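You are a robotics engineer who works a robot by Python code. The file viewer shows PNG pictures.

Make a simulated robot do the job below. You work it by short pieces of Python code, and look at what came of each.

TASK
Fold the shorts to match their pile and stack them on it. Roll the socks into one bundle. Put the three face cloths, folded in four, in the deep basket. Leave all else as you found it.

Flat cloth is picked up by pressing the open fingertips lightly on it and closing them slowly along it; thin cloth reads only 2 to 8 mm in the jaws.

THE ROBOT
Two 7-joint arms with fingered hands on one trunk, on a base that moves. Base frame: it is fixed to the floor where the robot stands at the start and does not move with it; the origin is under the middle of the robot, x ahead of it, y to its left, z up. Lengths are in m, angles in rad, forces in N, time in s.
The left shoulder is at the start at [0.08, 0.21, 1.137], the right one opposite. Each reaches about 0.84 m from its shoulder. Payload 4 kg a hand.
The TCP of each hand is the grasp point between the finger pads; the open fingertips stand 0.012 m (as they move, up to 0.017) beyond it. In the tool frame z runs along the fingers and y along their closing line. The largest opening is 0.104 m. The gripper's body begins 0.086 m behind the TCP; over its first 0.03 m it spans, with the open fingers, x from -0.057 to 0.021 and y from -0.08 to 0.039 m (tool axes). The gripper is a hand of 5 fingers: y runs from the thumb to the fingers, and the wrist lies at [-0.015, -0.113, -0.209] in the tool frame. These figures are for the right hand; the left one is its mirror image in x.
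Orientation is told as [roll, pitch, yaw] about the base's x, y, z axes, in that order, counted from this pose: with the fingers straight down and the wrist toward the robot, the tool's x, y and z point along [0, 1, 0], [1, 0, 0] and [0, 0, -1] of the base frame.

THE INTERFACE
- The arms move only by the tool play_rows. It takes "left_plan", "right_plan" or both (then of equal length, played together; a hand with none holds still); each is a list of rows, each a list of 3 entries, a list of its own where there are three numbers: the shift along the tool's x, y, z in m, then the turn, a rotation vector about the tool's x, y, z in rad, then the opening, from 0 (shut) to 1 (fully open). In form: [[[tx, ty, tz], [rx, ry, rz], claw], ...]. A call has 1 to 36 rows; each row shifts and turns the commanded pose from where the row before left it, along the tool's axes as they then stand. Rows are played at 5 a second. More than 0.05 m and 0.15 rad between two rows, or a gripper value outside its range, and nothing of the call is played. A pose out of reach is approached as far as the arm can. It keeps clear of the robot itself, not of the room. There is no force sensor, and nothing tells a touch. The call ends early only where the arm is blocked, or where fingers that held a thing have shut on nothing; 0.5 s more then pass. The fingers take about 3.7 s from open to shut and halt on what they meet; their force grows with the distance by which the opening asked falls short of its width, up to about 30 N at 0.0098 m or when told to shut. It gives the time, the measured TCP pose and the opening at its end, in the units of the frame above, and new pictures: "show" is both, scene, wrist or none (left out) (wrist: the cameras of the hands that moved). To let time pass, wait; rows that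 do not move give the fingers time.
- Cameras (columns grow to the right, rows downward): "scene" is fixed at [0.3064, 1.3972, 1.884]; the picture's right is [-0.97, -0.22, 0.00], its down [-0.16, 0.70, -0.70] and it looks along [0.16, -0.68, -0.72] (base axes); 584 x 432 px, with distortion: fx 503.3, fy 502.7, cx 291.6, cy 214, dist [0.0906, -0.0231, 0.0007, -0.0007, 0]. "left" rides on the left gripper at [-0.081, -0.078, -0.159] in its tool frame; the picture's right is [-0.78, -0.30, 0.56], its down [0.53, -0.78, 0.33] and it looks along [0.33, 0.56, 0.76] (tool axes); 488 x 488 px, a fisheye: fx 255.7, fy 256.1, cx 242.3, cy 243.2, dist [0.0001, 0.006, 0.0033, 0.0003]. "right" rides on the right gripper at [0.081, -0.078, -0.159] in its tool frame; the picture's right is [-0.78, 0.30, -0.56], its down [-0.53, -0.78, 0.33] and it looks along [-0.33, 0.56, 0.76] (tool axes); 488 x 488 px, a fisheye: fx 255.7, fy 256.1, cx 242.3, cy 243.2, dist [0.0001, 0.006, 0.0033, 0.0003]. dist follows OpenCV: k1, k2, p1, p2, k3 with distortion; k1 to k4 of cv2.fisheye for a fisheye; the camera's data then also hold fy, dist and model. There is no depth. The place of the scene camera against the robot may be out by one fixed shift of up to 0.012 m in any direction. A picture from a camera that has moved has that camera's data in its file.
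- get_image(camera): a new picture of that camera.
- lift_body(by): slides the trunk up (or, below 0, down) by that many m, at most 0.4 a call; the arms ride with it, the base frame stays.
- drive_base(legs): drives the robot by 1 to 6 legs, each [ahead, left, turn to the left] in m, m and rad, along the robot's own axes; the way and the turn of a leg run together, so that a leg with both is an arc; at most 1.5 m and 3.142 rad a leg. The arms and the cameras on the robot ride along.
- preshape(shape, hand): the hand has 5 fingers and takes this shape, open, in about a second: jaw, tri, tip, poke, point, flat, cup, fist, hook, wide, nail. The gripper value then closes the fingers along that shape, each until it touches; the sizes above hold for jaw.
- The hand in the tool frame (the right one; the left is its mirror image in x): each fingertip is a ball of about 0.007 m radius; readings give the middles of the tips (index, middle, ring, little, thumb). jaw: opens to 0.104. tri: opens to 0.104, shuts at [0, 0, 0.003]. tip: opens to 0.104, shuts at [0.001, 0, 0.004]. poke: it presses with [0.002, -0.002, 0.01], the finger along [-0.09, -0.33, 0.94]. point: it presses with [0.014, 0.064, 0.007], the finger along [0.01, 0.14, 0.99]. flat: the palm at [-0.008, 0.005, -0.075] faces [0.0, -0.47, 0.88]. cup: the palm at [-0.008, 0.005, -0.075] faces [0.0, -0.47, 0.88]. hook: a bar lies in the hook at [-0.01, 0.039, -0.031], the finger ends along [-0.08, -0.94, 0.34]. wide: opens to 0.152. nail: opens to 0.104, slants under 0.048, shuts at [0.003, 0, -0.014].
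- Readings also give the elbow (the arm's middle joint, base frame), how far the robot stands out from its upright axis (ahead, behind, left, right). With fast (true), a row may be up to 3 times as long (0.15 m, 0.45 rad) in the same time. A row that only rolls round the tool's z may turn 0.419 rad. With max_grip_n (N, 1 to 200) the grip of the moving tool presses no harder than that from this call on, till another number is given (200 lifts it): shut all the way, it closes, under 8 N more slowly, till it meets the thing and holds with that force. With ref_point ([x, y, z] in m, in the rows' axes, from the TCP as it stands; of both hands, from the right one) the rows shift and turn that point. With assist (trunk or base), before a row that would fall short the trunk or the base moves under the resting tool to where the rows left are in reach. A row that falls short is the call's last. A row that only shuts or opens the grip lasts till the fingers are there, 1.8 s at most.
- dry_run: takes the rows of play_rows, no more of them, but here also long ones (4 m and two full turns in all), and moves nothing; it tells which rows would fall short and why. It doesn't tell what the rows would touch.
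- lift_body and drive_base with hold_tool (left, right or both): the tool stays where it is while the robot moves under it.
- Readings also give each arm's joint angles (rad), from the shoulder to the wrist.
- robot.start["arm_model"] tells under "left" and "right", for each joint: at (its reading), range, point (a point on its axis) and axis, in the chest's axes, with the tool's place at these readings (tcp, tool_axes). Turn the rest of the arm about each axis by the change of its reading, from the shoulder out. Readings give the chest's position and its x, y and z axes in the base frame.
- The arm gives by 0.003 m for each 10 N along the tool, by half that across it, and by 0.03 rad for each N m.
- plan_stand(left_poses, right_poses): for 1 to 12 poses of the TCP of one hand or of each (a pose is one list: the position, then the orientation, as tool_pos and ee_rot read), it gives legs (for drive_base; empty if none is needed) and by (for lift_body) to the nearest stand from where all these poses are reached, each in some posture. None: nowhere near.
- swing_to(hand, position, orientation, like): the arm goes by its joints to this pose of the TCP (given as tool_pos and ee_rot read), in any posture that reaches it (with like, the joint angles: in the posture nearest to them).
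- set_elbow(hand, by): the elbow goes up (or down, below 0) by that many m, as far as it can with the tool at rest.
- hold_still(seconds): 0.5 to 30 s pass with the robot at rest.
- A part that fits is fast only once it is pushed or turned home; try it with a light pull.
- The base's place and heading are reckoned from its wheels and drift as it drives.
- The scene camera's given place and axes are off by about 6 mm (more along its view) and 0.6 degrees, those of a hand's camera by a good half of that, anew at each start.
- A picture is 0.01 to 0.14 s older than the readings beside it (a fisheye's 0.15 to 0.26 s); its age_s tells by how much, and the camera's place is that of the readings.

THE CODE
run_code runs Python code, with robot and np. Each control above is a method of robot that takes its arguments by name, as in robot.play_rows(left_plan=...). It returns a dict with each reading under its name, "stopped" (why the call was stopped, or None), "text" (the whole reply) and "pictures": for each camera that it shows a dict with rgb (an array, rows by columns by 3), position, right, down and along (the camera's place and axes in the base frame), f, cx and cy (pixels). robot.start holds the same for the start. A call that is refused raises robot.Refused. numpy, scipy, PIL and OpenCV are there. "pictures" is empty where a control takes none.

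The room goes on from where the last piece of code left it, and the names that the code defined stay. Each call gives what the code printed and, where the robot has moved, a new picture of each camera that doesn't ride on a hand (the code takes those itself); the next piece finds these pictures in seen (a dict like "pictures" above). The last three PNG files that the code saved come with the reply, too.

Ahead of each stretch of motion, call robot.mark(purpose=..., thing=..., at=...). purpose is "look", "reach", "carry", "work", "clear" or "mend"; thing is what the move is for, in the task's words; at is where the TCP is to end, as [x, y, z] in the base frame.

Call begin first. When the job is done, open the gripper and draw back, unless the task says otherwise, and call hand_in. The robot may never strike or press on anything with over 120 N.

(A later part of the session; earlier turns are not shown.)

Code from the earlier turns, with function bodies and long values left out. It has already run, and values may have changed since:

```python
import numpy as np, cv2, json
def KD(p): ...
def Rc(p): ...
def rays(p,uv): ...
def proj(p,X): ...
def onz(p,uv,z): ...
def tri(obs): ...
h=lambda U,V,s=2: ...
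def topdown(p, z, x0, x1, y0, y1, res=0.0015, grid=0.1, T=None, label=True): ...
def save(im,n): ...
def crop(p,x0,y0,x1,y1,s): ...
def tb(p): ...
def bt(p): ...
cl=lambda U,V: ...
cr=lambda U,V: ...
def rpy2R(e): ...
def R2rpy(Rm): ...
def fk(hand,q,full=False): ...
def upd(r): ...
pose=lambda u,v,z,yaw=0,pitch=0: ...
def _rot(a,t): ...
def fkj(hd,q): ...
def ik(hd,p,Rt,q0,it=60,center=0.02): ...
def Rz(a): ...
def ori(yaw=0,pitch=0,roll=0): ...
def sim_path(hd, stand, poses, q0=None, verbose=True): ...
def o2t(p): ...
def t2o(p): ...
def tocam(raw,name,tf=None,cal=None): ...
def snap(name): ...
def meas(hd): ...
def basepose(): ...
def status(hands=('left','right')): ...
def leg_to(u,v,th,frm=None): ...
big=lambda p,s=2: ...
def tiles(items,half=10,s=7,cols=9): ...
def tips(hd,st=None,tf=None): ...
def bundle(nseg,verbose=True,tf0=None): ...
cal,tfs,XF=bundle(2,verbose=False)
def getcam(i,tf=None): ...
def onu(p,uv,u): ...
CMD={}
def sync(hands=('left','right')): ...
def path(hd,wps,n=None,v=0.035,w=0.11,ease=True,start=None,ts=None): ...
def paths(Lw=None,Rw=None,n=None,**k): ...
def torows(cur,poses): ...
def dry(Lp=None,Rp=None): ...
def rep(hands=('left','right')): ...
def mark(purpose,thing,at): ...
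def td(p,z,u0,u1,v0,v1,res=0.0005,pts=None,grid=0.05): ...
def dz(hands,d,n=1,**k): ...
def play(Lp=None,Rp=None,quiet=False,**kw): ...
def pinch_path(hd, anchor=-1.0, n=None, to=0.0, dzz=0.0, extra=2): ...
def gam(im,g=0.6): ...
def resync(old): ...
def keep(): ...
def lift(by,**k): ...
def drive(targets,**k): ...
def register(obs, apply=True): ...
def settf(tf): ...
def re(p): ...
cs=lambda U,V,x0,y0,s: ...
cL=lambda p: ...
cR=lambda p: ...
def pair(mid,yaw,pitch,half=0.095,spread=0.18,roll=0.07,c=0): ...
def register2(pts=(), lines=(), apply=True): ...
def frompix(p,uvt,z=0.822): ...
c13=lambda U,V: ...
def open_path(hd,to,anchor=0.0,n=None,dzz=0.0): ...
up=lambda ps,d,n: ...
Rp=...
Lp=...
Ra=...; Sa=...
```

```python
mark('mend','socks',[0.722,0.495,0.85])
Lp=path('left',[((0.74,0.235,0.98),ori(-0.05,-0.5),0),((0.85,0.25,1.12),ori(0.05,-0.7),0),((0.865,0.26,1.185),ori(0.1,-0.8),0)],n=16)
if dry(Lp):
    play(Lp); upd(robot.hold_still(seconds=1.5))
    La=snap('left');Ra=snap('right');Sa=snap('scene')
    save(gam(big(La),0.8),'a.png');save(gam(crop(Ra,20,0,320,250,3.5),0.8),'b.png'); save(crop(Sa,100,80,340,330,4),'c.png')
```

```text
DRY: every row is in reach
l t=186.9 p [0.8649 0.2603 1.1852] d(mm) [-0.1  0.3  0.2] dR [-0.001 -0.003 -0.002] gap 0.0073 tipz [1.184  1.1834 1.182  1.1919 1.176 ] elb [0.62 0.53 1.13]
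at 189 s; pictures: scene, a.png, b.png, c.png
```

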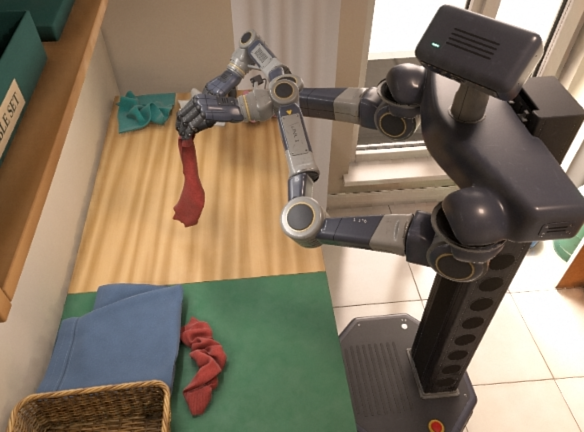

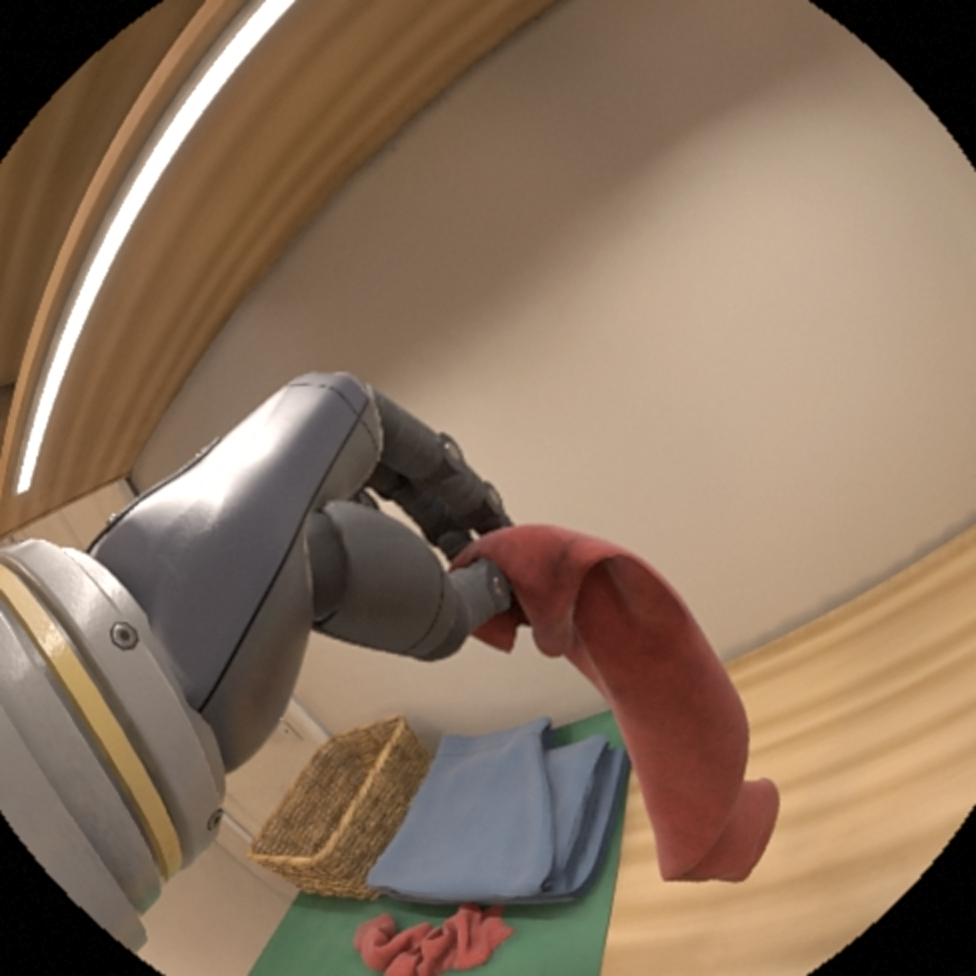

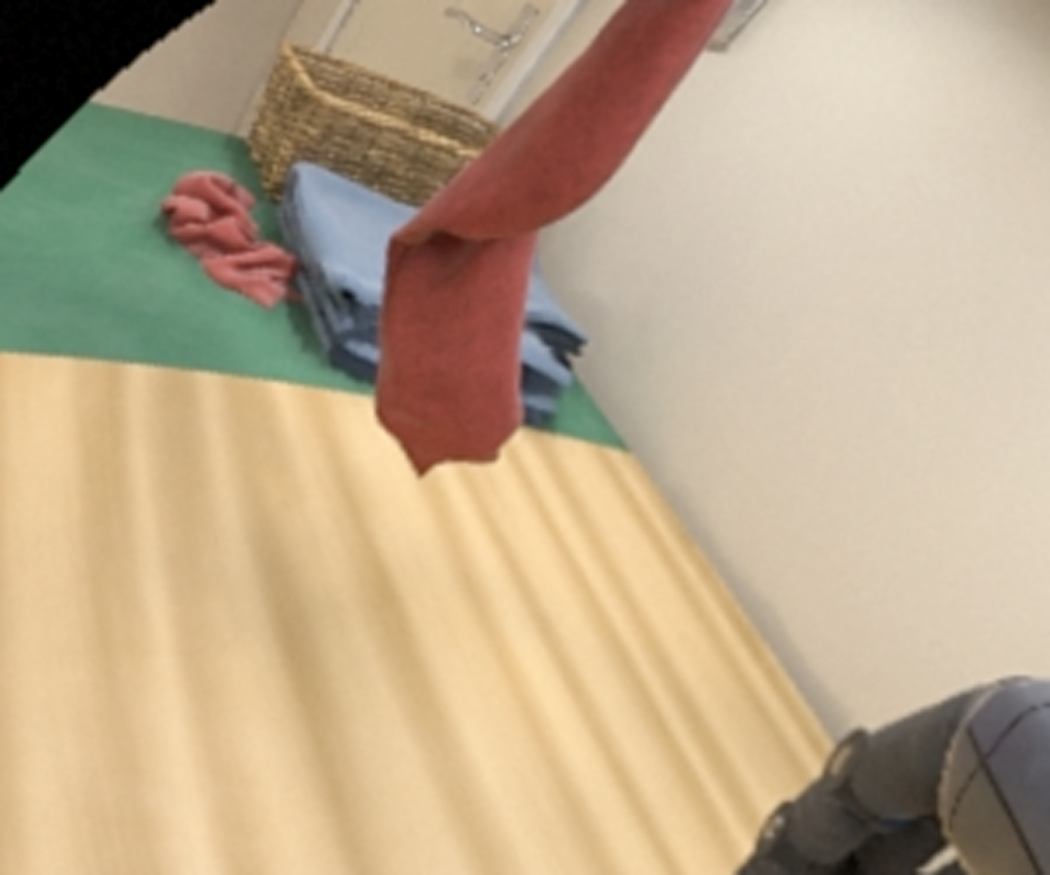

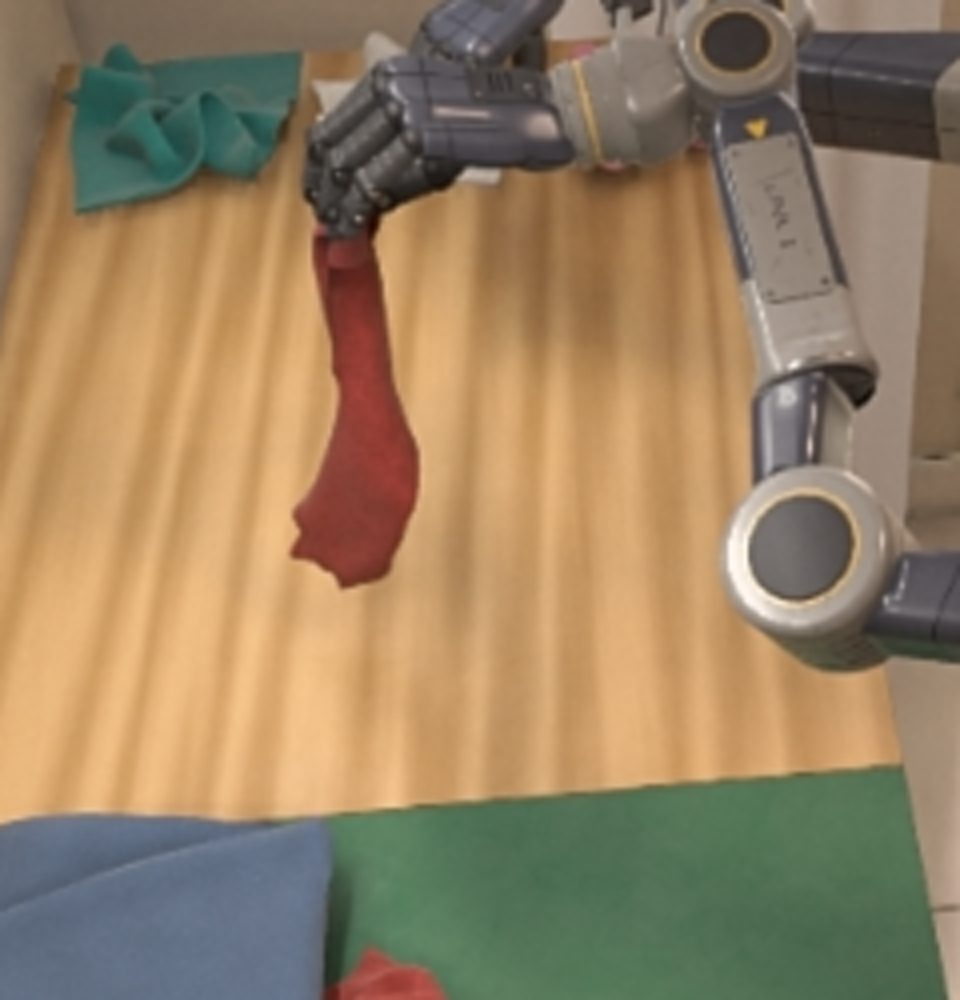

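```python
print(tri([(Ra,cs(422,476,20,0,3.5)),(Sa,cs(343,587,100,80,4))]),tri([(Ra,cs(497,461,20,0,3.5)),(Sa,cs(293,553,100,80,4))]))
Lp=path('left',[((0.862,0.262,1.15),ori(0.1,-0.8),0),((0.845,0.30,1.11),ori(0.05,-0.78),0),((0.79,0.345,1.055),ori(-0.3,-0.7),0),((0.745,0.385,1.0),ori(-0.75,-0.55),0),((0.728,0.45,0.925),ori(-1.15,-0.4),0),((0.724,0.515,0.852),ori(-1.4,-0.25),0)],n=21)
if dry(Lp):
    play(Lp); status(['left'])
    La=snap('left');Ra=snap('right');Sa=snap('scene')
    save(gam(big(La),0.8),'a.png');save(gam(crop(Ra,0,0,300,250,3.5),0.8),'b.png'); save(crop(Sa,120,170,360,400,4),'c.png')
```

```text
(array([0.9142, 0.2592, 0.8645]), [0.0009, 0.0009]) (array([0.9446, 0.2473, 0.8891]), [0.0008, 0.0008])
DRY: every row is in reach
l t=193.8 p [0.7237 0.5162 0.8524] d(mm) [-0.3  1.2  0.4] dR [-0.005  0.002  0.001] gap 0.0073 tipz [0.8451 0.8449 0.8462 0.8587 0.8445] elb [0.51 0.9  1.08]
t 193.8 stopped None base [ 0.2745  0.4633 -0.0073  1.1861]
  left [0.7237 0.5162 0.8524] rpy [-0.003 -0.255 -1.398] gap 0.0073 elbow [0.51 0.9  1.08] q [ 0.92  1.18 -1.79  1.61  1.91 -0.73 -1.01]
at 194 s; pictures: scene, a.png, b.png, c.png
```

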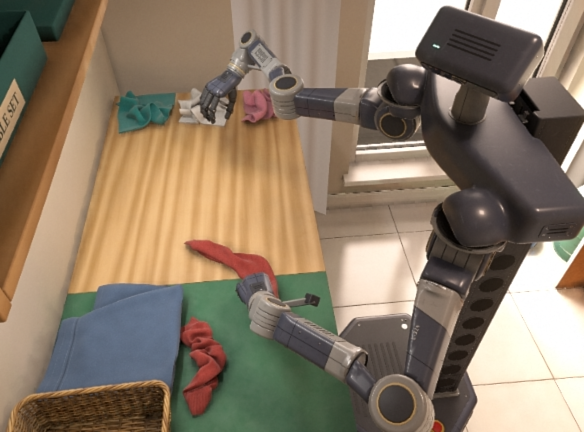

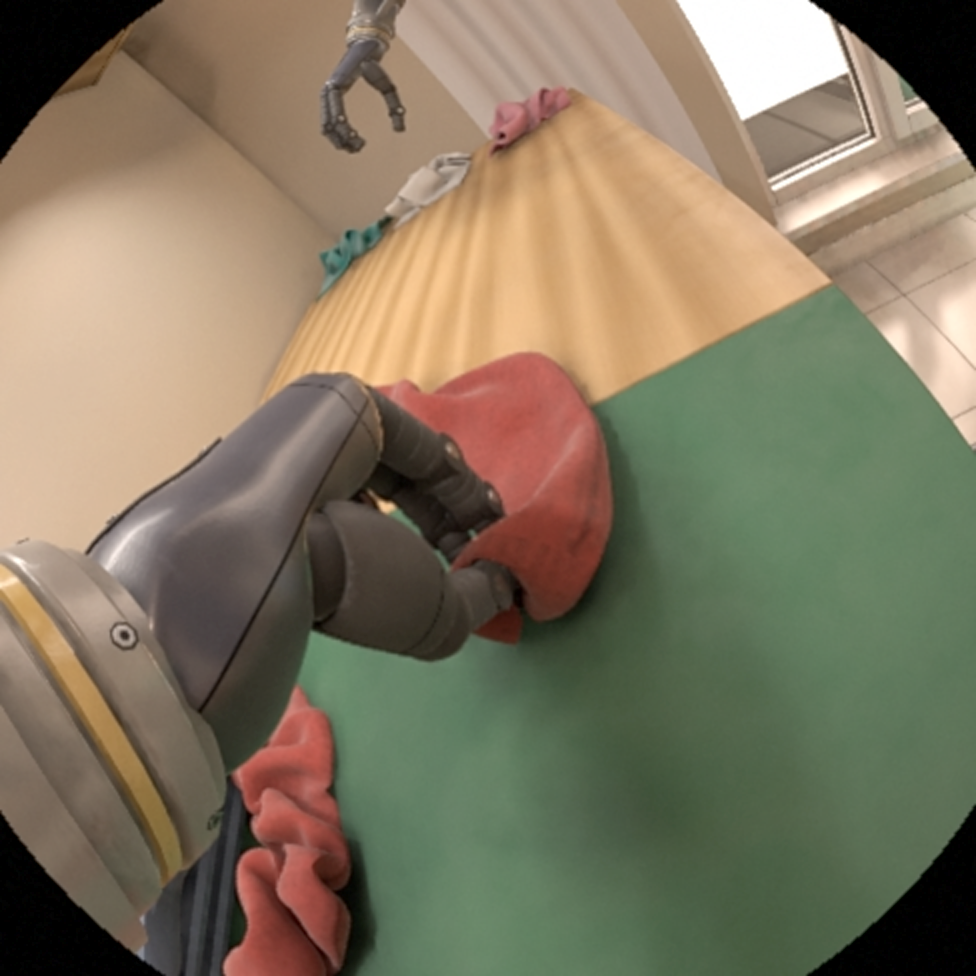

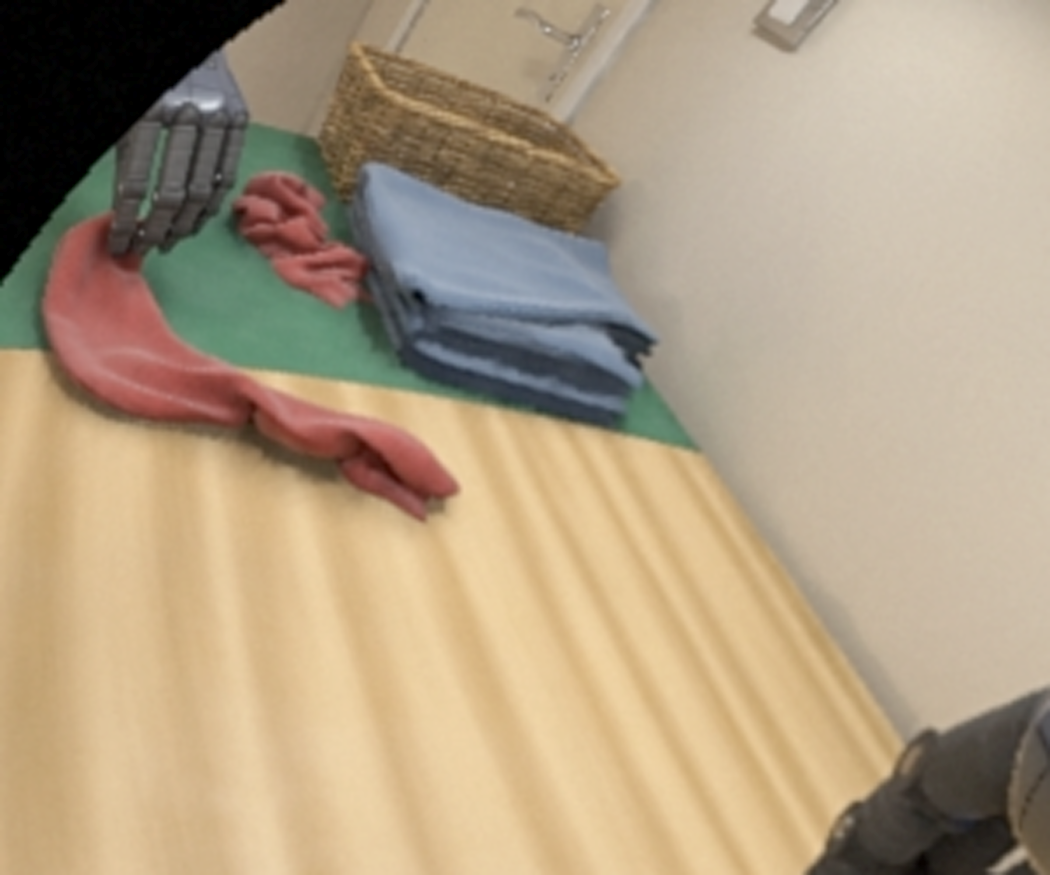

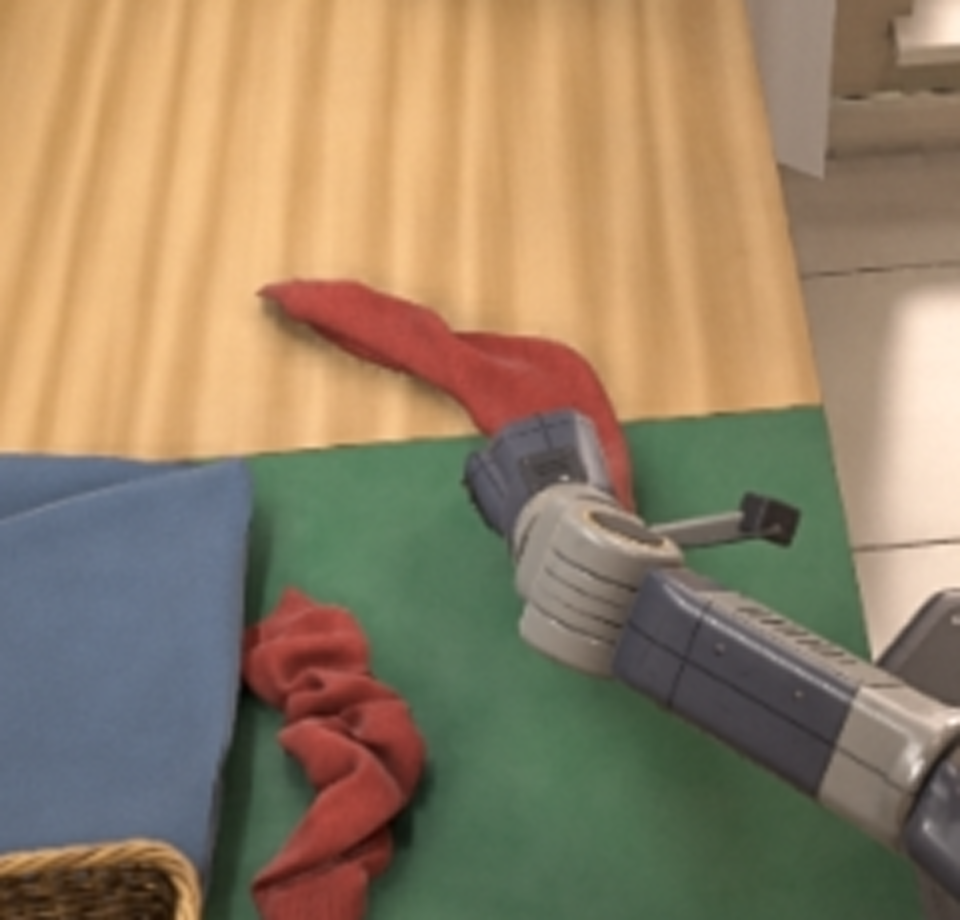

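```python
print('upper tip',tri([(Ra,cs(457,489,0,0,3.5)),(Sa,cs(259,293,120,170,4))]),'lower tip',onz(Ra,cs(425,519,0,0,3.5),0.823))
mark('clear','socks',[0.83,0.76,0.95])
pL=CMD['left'][0]
Lp,Rp=paths([(pL+[0,0.004,-0.01],None,0.2),(pL+[0,0.018,-0.008],None,0.42),(pL+[0.005,0.03,0.04],None,0.42),((0.80,0.74,0.95),ori(-1.1,-0.15),0.42)],
            [((0.82,0.0,0.98),ori(0.7,-0.28),0.35),((0.84,0.08,0.97),ori(0.65,-0.25),0.33),((0.85,0.14,0.955),ori(0.6,-0.22),0.33),((0.865,0.235,0.925),ori(0.55,-0.15),0.33)],n=17,ts=[0.2,0.42,0.58,1],ease=False)
if dry(Lp,Rp):
    play(Lp,Rp); status()
    La=snap('left');Ra=snap('right');Sa=snap('scene')
    save(gam(big(La),0.8),'a.png');save(gam(big(Ra),0.8),'b.png'); save(crop(Sa,120,170,360,400,4),'c.png')
```

```text
upper tip (array([0.9194, 0.2906, 0.8315]), [0.0021, 0.0021]) lower tip [[0.8933 0.2704 0.823 ]]
DRY: every row is in reach
l t=198.5 p [0.8006 0.7404 0.9506] d(mm) [0.6 0.4 0.6] dR [-0.002 -0.001 -0.001] gap 0.0419 tipz [0.9448 0.9441 0.948  0.9603 0.9356] elb [0.46 0.95 1.15]
r t=198.5 p [0.8655 0.2355 0.9251] d(mm) [0.5 0.5 0.1] dR [ 0.003 -0.004  0.005] gap 0.0356 tipz [0.918  0.9176 0.922  0.934  0.9118] elb [0.6  0.41 1.11]
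t 198.5 stopped None base [ 0.2745  0.4633 -0.0073  1.1862]
  left [0.8006 0.7404 0.9506] rpy [ 0.    -0.152 -1.101] gap 0.0419 elbow [0.46 0.95 1.15] q [ 1.17  1.44 -1.57  1.36  2.13 -1.09 -1.09]
  right [0.8655 0.2355 0.9251] rpy [-0.    -0.155  0.555] gap 0.0356 elbow [0.6  0.41 1.11] q [-0.5   1.32  1.56  1.48 -0.52 -1.54 -1.56]
at 198 s; pictures: scene, a.png, b.png, c.png
```

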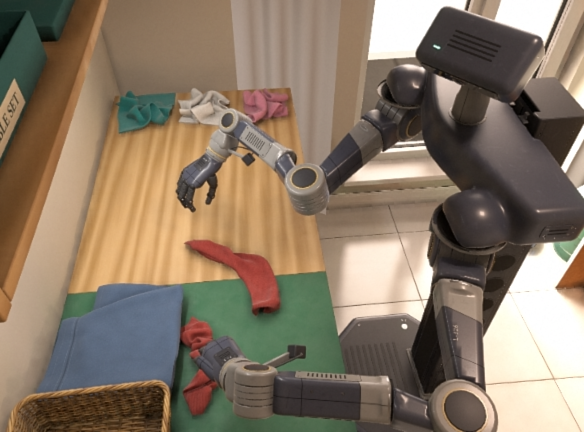

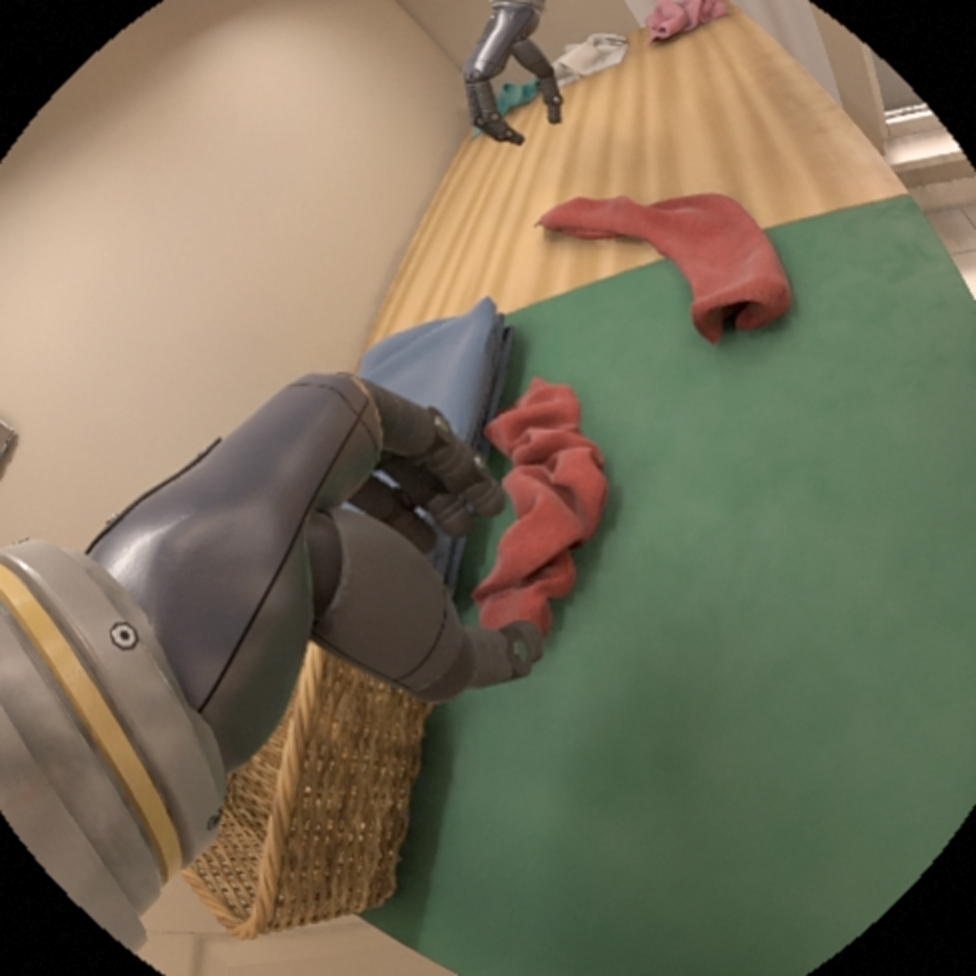

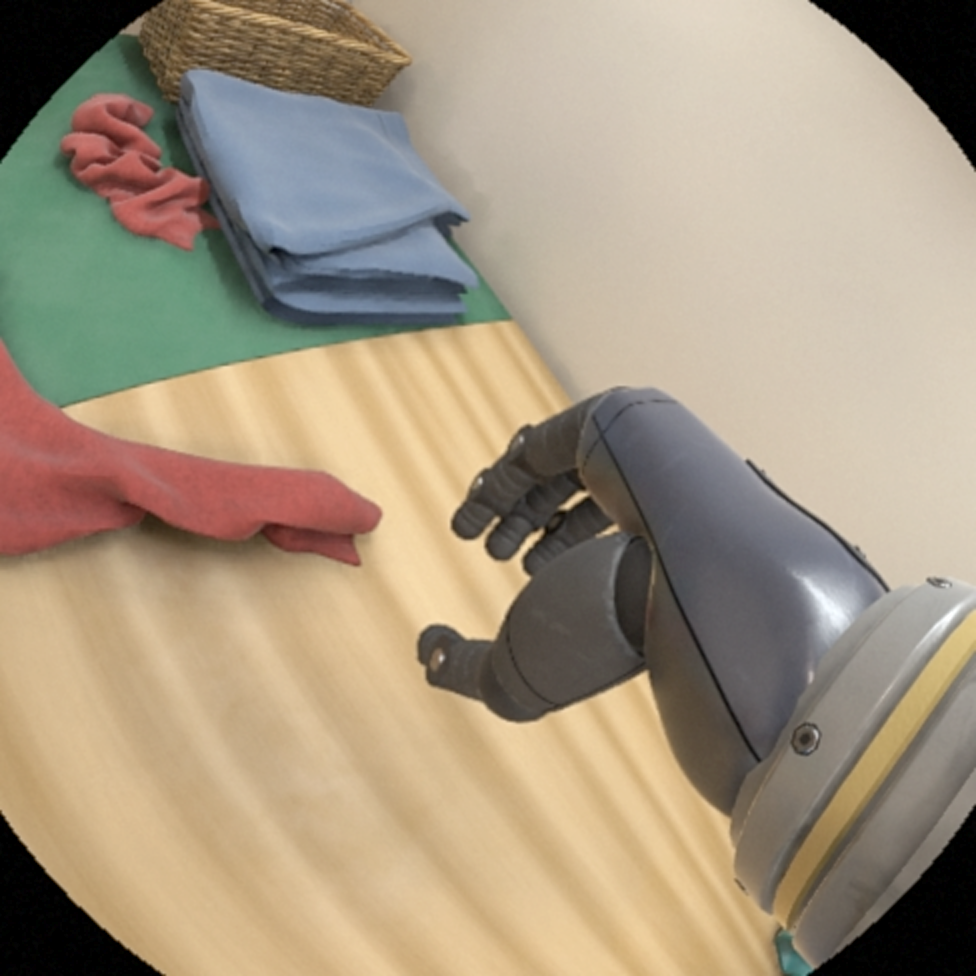

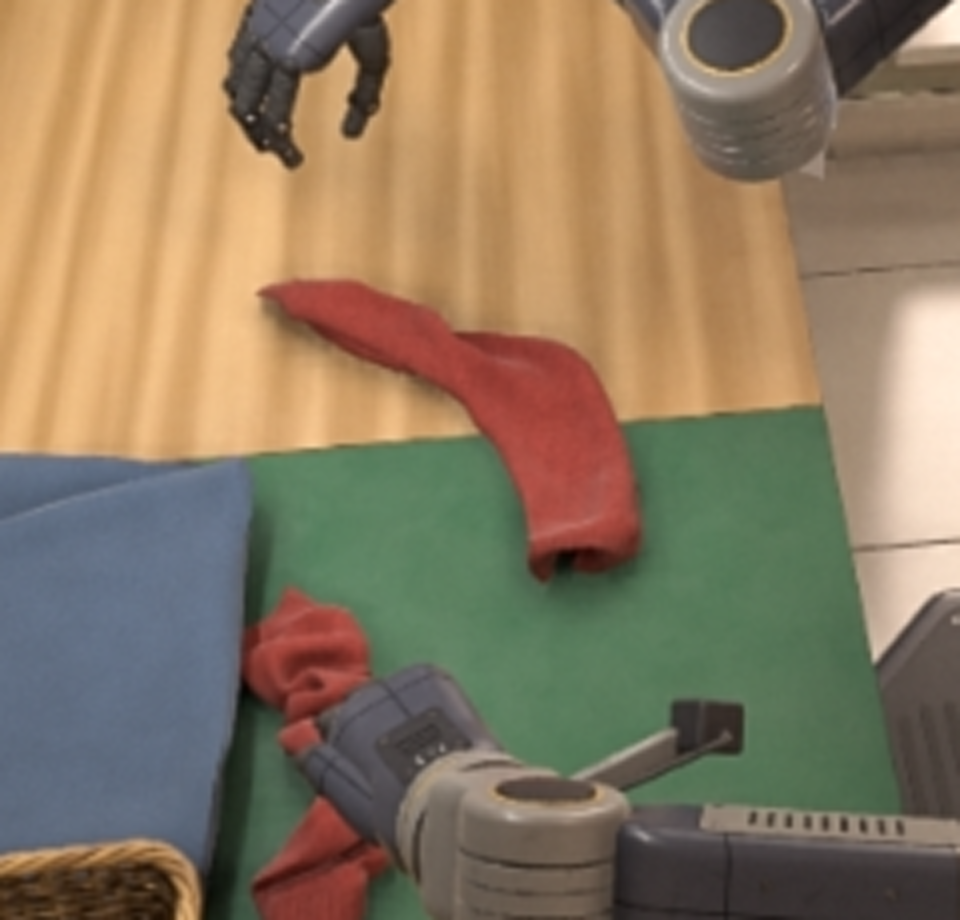

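```python
register2(pts=[(La,h(907,194),XF['matn']),(Ra,h(511,321),XF['matf'])],lines=[(Ra,h(62,407),1,0.4172,0.82),(La,h(600,279),1,0.4172,0.82)]); La=re(La);Ra=re(Ra)
print('toe upper',tri([(Ra,h(381,513)),(Sa,cs(259,293,120,170,4)),(La,h(537,223))]),'lower',onz(Ra,h(359,565),0.823))
print('cuff tip',tri([(La,h(714,341)),(Sa,cs(543,582,120,170,4))]))
save(np.hstack([gam(crop(La,325,120,415,190,7),0.7),gam(crop(Sa,235,275,295,325,9.8),0.7)[:490]]),'a.png')
save(gam(crop(Ra,0,200,220,310,5),0.7),'b.png')
save(np.hstack([gam(td(Ra,0.828,0.64,0.98,0.2,0.62,res=0.0007),0.7),gam(td(Sa,0.828,0.64,0.98,0.2,0.62,res=0.0007),0.7)]),'c.png')
```

```text
reg [-0.0082  0.0045 -0.0106] res [ 0.3 -0.1  0.9 -0.6  0.9 -0.7]
toe upper (array([0.9191, 0.2904, 0.8355]), [0.0004, 0.0025, 0.0023]) lower [[0.8957 0.2714 0.823 ]]
cuff tip (array([0.7409, 0.5343, 0.8212]), [0.0006, 0.0006])
at 198 s; pictures: a.png, b.png, c.png
```

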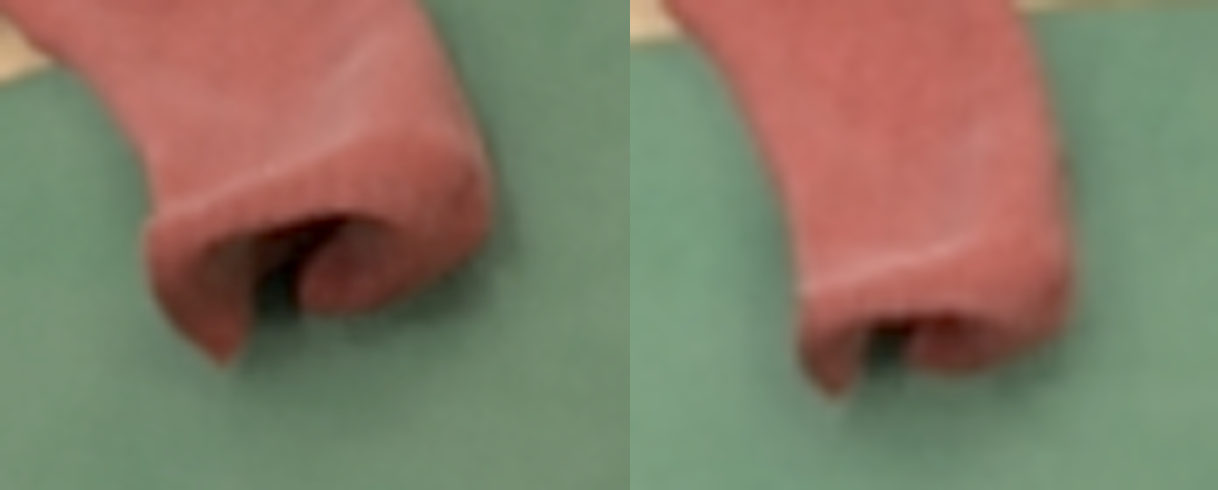

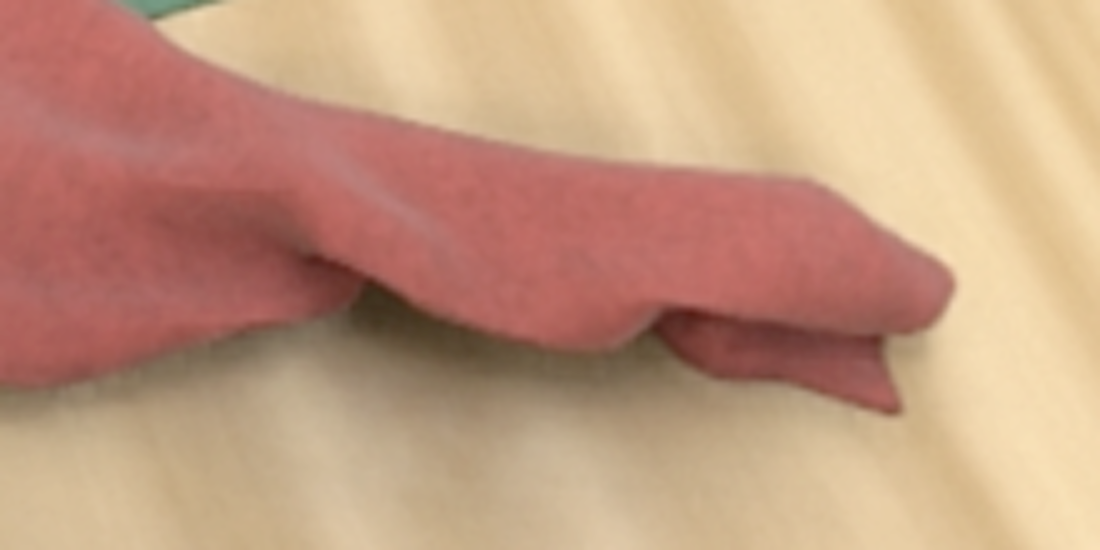

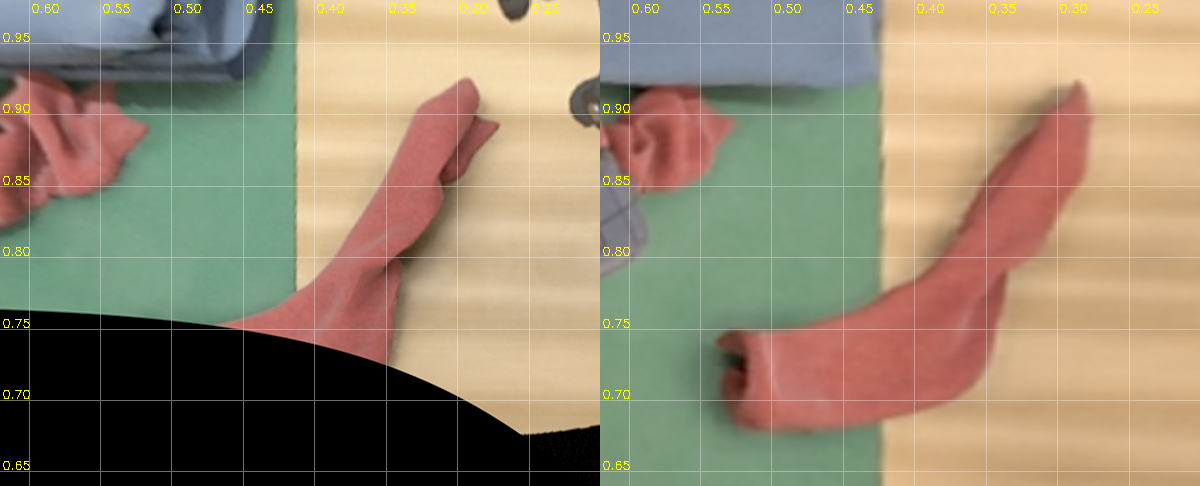

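```python
status()
ps=snap('scene'); pl=snap('left'); pr=snap('right')
save(big(ps,2),'a.png'); save(big(pl,2),'b.png'); save(big(pr,2),'c.png')
import inspect
```

```text
t 198.5 stopped None base [0.276  0.4594 0.0032 1.1862]
  left [0.7991 0.742  0.9506] rpy [ 0.    -0.152 -1.091] gap 0.0419 elbow [0.45 0.95 1.15] q [ 1.17  1.44 -1.57  1.36  2.13 -1.09 -1.09]
  right [0.8694 0.2378 0.9251] rpy [ 0.    -0.155  0.565] gap 0.0356 elbow [0.6  0.41 1.11] q [-0.5   1.32  1.56  1.48 -0.52 -1.54 -1.56]
at 198 s; pictures: a.png, b.png, c.png
```

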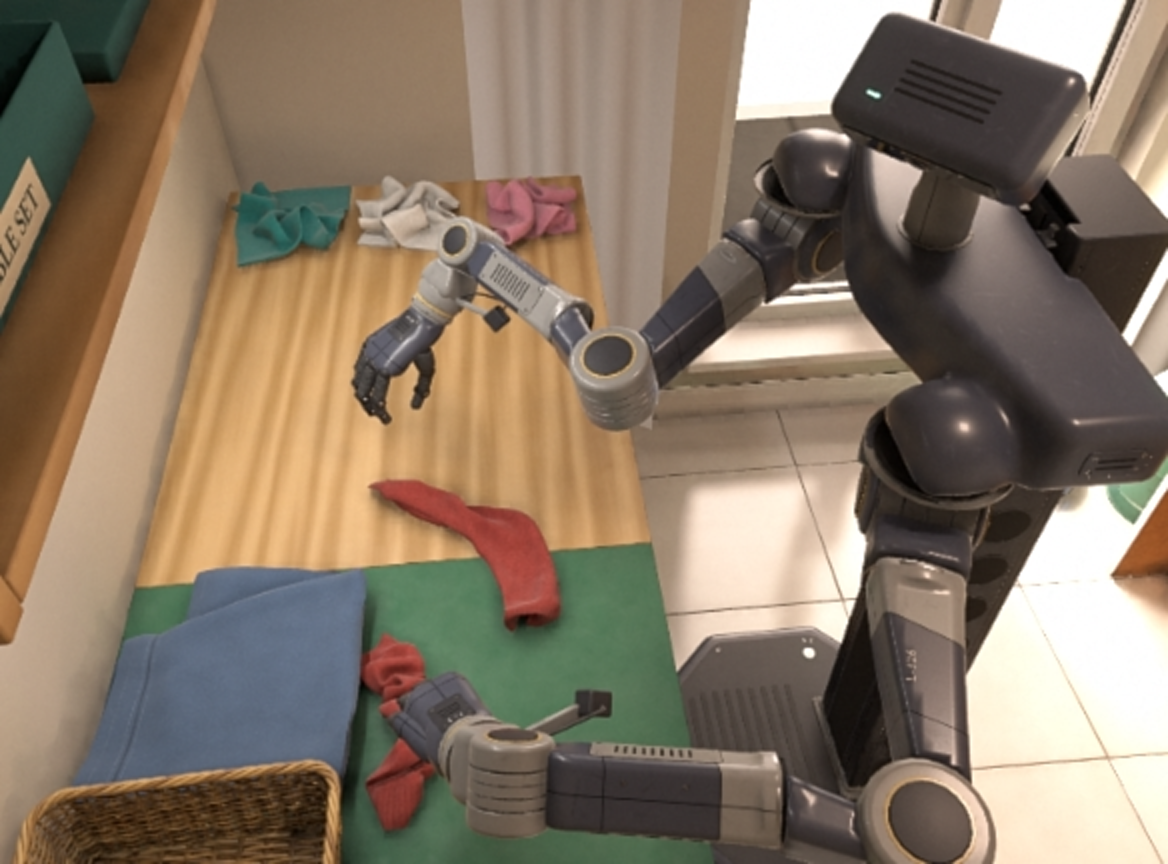

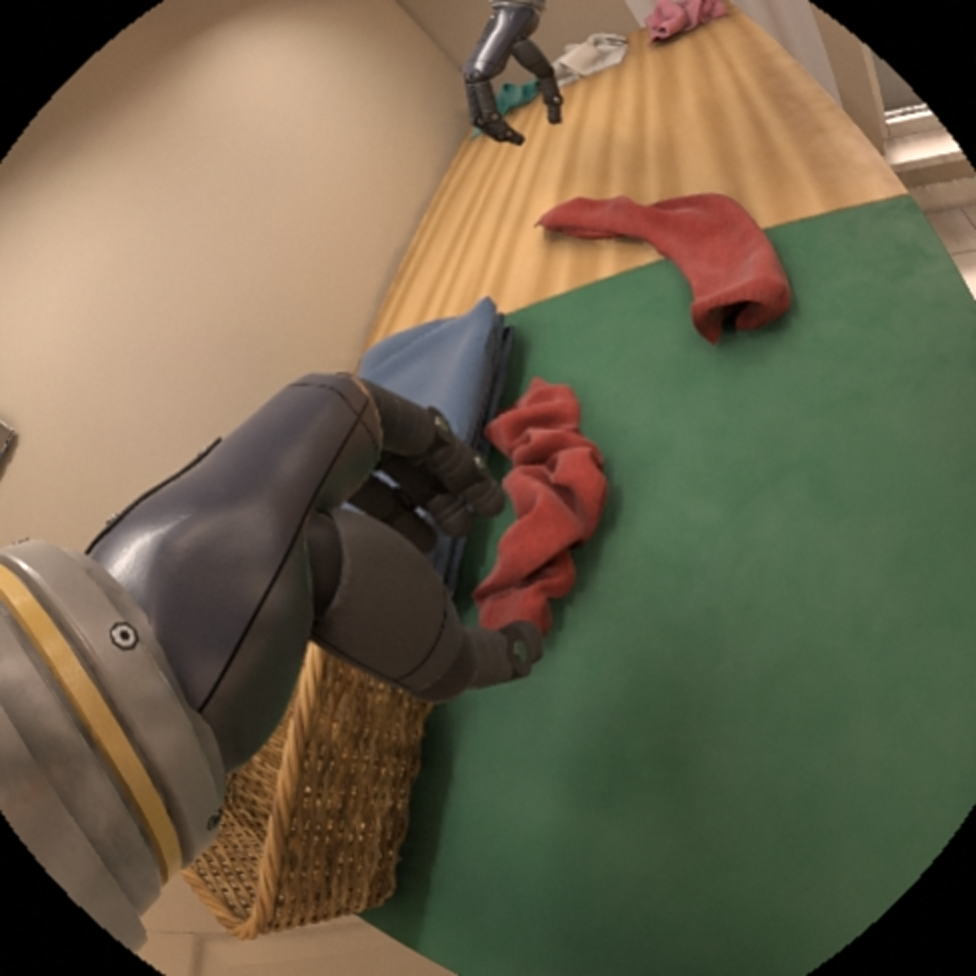

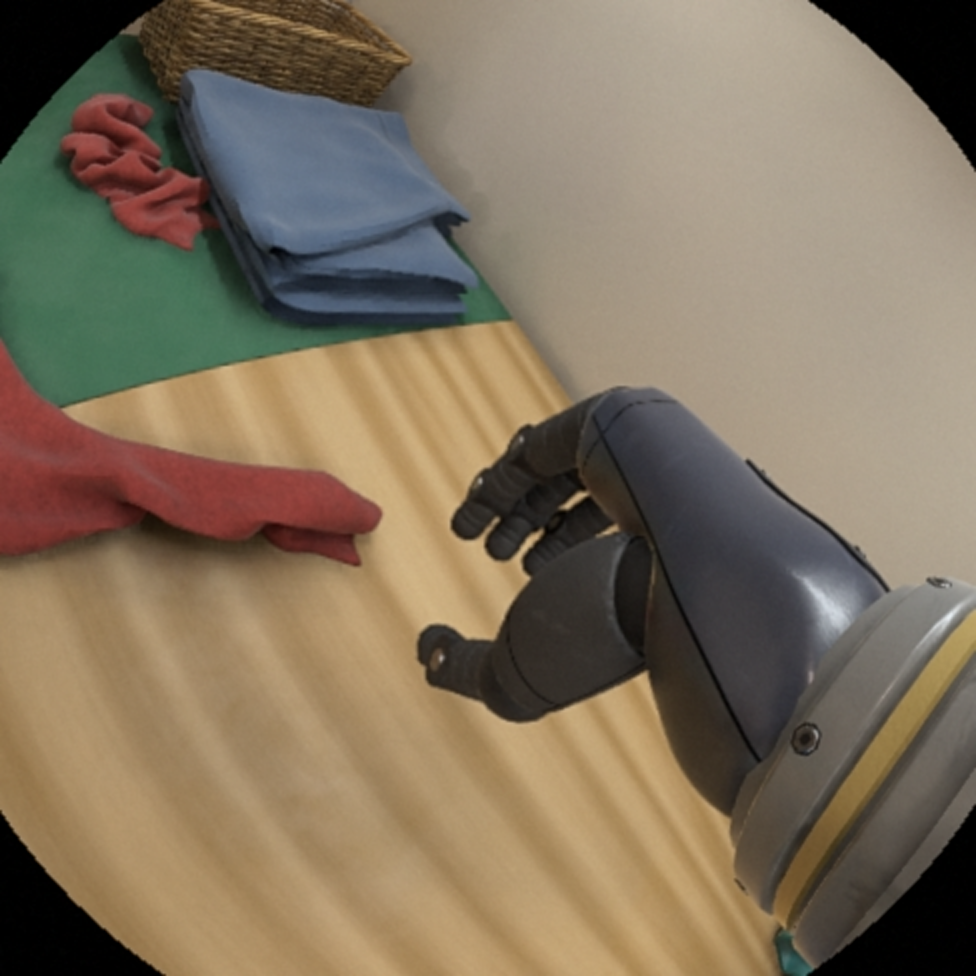

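```python
save(gam(crop(pl,320,110,420,190,10),0.7),'a.png')
save(gam(crop(ps,170,225,300,330,8),0.7),'b.png')
save(np.hstack([td(ps,0.825,0.6,1.0,0.2,0.85,0.0008)]),'c.png')
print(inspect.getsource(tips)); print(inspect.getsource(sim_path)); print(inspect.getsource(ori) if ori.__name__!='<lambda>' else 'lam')
```

```text
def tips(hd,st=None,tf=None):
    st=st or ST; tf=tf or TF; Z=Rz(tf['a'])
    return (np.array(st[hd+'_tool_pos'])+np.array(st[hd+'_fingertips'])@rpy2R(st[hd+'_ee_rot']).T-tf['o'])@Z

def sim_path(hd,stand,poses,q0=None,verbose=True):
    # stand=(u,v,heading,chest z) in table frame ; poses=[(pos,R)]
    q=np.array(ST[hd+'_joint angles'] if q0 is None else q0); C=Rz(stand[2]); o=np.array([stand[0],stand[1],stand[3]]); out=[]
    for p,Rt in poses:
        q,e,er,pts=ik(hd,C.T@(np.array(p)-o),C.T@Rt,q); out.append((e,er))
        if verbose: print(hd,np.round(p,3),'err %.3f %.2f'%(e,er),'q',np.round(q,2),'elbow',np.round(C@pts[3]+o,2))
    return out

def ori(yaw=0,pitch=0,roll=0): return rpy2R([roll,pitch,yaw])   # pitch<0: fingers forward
at 198 s; pictures: a.png, b.png, c.png
```

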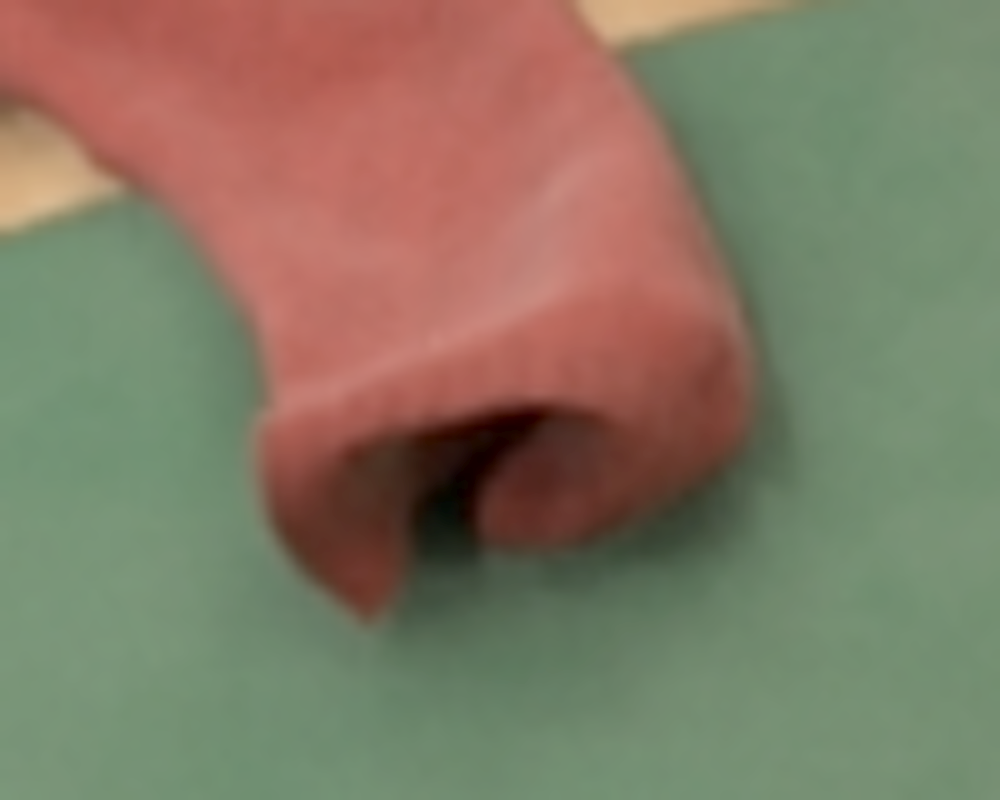

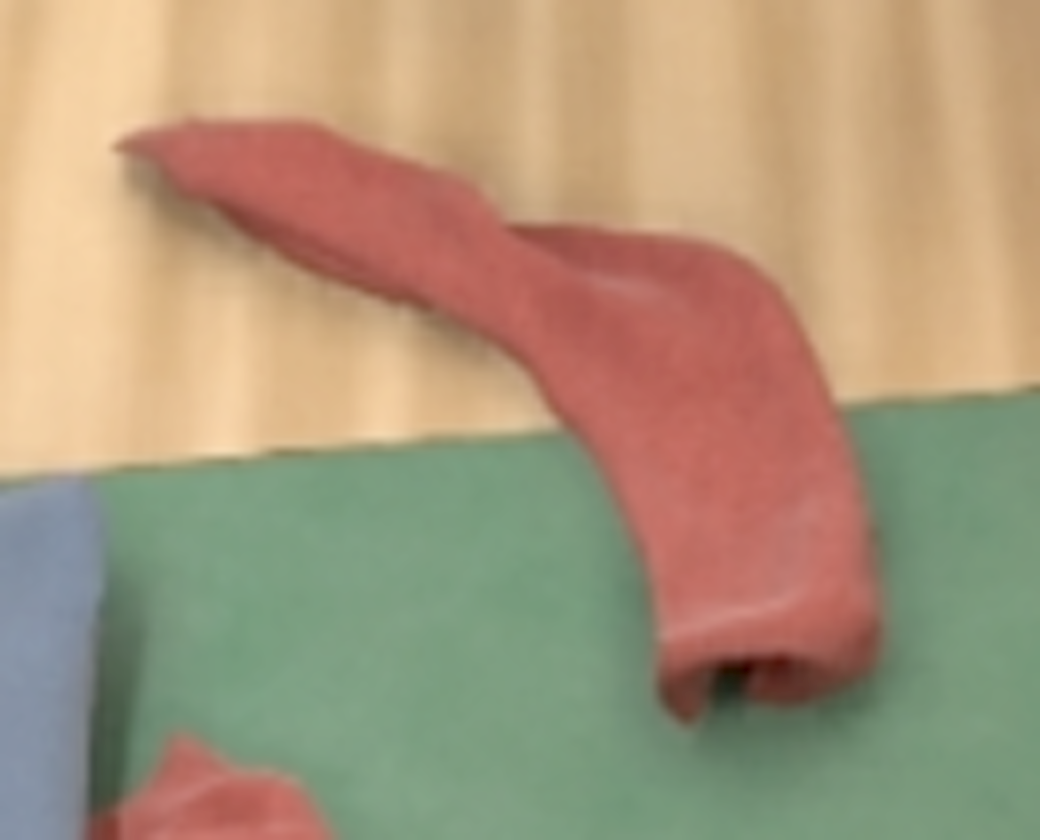

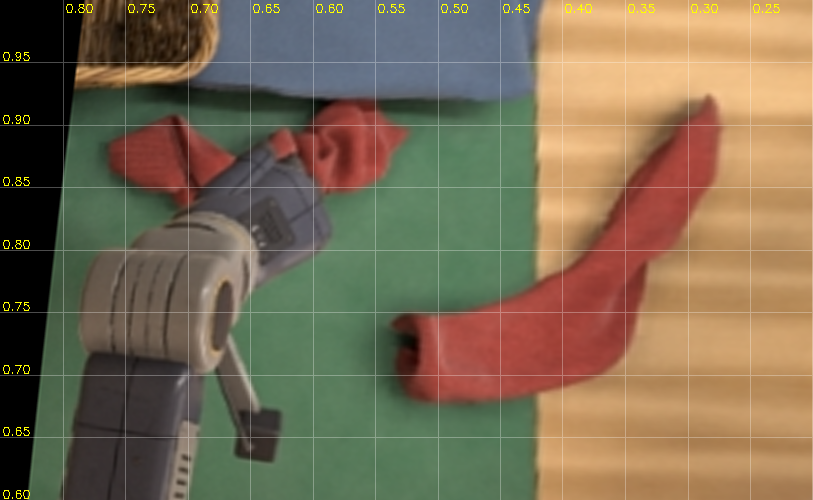

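```python
am=robot.start['arm_model']
for hd in ('left','right'):
    print(hd,[np.round(j['range'],2).tolist() for j in (am[hd]['joints'] if 'joints' in am[hd] else [])] or list(am[hd].keys()))
for st in [(0.276,0.46,0,1.186),(0.19,0.46,0,1.186)]:
    print(st)
    sim_path('left',st,[((0.742,0.52,0.90),ori(-1.3,-0.03)),((0.742,0.52,0.83),ori(-1.3,-0.03)),((0.68,0.56,0.95),ori(-1.3,-0.03)),((0.605,0.61,1.01),ori(-1.35,-0.1)),((0.77,0.65,0.835),ori(-1.45,-0.03)),((0.87,0.77,0.835),ori(-1.0,-0.03))])
    sim_path('right',st,[((0.90,0.295,0.90),ori(-0.2,-0.03)),((0.90,0.295,0.83),ori(-0.2,-0.03)),((0.78,0.3,0.95),ori(-0.2,-0.03)),((0.678,0.305,1.01),ori(-0.3,-0.1)),((0.843,0.345,0.835),ori(-0.4,-0.03)),((0.885,0.53,0.835),ori(0.9,-0.03))])
```

```text
left ['at', 'range', 'point', 'axis', 'slides', 'tcp', 'tool_axes']
right ['at', 'range', 'point', 'axis', 'slides', 'tcp', 'tool_axes']
(0.276, 0.46, 0, 1.186)
left [0.742 0.52  0.9  ] err 0.000 0.00 q [ 0.75  1.46 -1.76  1.64  1.79 -0.78 -0.56] elbow [0.56 0.89 1.16]
left [0.742 0.52  0.83 ] err 0.000 0.00 q [ 0.74  1.28 -1.83  1.55  1.67 -0.72 -0.63] elbow [0.55 0.88 1.11]
left [0.68 0.56 0.95] err 0.000 0.00 q [ 1.    1.49 -1.64  1.93  1.77 -0.91 -0.48] elbow [0.5  0.93 1.17]
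left [0.605 0.61  1.01 ] err 0.000 0.00 q [ 1.38  1.48 -1.43  2.16  2.   -1.12 -0.64] elbow [0.39 0.96 1.16]
left [0.77  0.65  0.835] err 0.000 0.00 q [ 0.94  1.19 -1.62  1.3   1.85 -1.14 -1.24] elbow [0.5  0.9  1.08]
left [0.87  0.77  0.835] err 0.000 0.00 q [ 0.87  1.21 -1.46  0.85  1.86 -1.11 -1.21] elbow [0.52 0.89 1.08]
right [0.9   0.295 0.9  ] err 0.000 0.00 q [-0.84  1.37  1.62  1.38 -1.09 -0.86 -0.48] elbow [0.54 0.48 1.13]
right [0.9   0.295 0.83 ] err 0.000 0.00 q [-0.82  1.22  1.67  1.29 -0.97 -0.75 -0.47] elbow [0.53 0.47 1.09]
right [0.78 0.3  0.95] err 0.000 0.00 q [-1.16  1.4   1.57  1.91 -1.03 -1.06 -0.64] elbow [0.45 0.53 1.13]
right [0.678 0.305 1.01 ] err 0.000 0.00 q [-1.54  1.45  1.41  2.3  -1.25 -1.1  -0.5 ] elbow [0.34 0.55 1.15]
right [0.843 0.345 0.835] err 0.000 0.00 q [-1.12  1.2   1.7   1.46 -1.22 -0.74  0.01] elbow [0.46 0.51 1.08]
right [0.885 0.53  0.835] err 0.000 0.00 q [-0.84  1.19  1.44  0.91 -0.57 -1.1  -1.16] elbow [0.53 0.47 1.07]
(0.19, 0.46, 0, 1.186)
left [0.742 0.52  0.9  ] err 0.000 0.00 q [ 0.57  1.41 -1.65  1.24  1.91 -0.92 -0.8 ] elbow [0.51 0.84 1.14]
left [0.742 0.52  0.83 ] err 0.000 0.00 q [ 0.55  1.24 -1.65  1.15  1.82 -0.87 -0.89] elbow [0.5  0.83 1.09]
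left [0.68 0.56 0.95] err 0.000 0.00 q [ 0.82  1.44 -1.55  1.57  1.83 -1.03 -0.66] elbow [0.46 0.9  1.15]
left [0.605 0.61  1.01 ] err 0.000 0.00 q [ 1.13  1.44 -1.39  1.84  1.96 -1.19 -0.71] elbow [0.38 0.95 1.14]
left [0.77  0.65  0.835] err 0.000 0.00 q [ 0.63  1.21 -1.45  0.83  1.9  -1.25 -1.41] elbow [0.48 0.85 1.08]
left [0.87  0.77  0.835] err 0.005 0.01 q [ 0.4   1.31 -1.26  0.06  1.94 -1.23 -1.54] elbow [0.53 0.8  1.11]
right [0.9   0.295 0.9  ] err 0.000 0.00 q [-0.57  1.37  1.51  0.91 -1.25 -0.83 -0.2 ] elbow [0.5  0.42 1.12]
right [0.9   0.295 0.83 ] err 0.000 0.00 q [-0.53  1.24  1.52  0.81 -1.2  -0.71 -0.14] elbow [0.5  0.41 1.09]
right [0.78 0.3  0.95] err 0.000 0.00 q [-0.94  1.4   1.51  1.56 -1.1  -1.02 -0.49] elbow [0.43 0.5  1.13]
right [0.678 0.305 1.01 ] err 0.000 0.00 q [-1.27  1.44  1.4   2.   -1.21 -1.1  -0.46] elbow [0.34 0.54 1.14]
right [0.843 0.345 0.835] err 0.000 0.00 q [-0.83  1.2   1.53  1.06 -1.37 -0.76  0.23] elbow [0.44 0.47 1.08]
right [0.885 0.53  0.835] err 0.001 0.00 q [-0.35  1.32  1.44  0.06 -0.9  -0.82 -0.88] elbow [0.53 0.36 1.11]
at 198 s; pictures: none, as the robot has not moved
```

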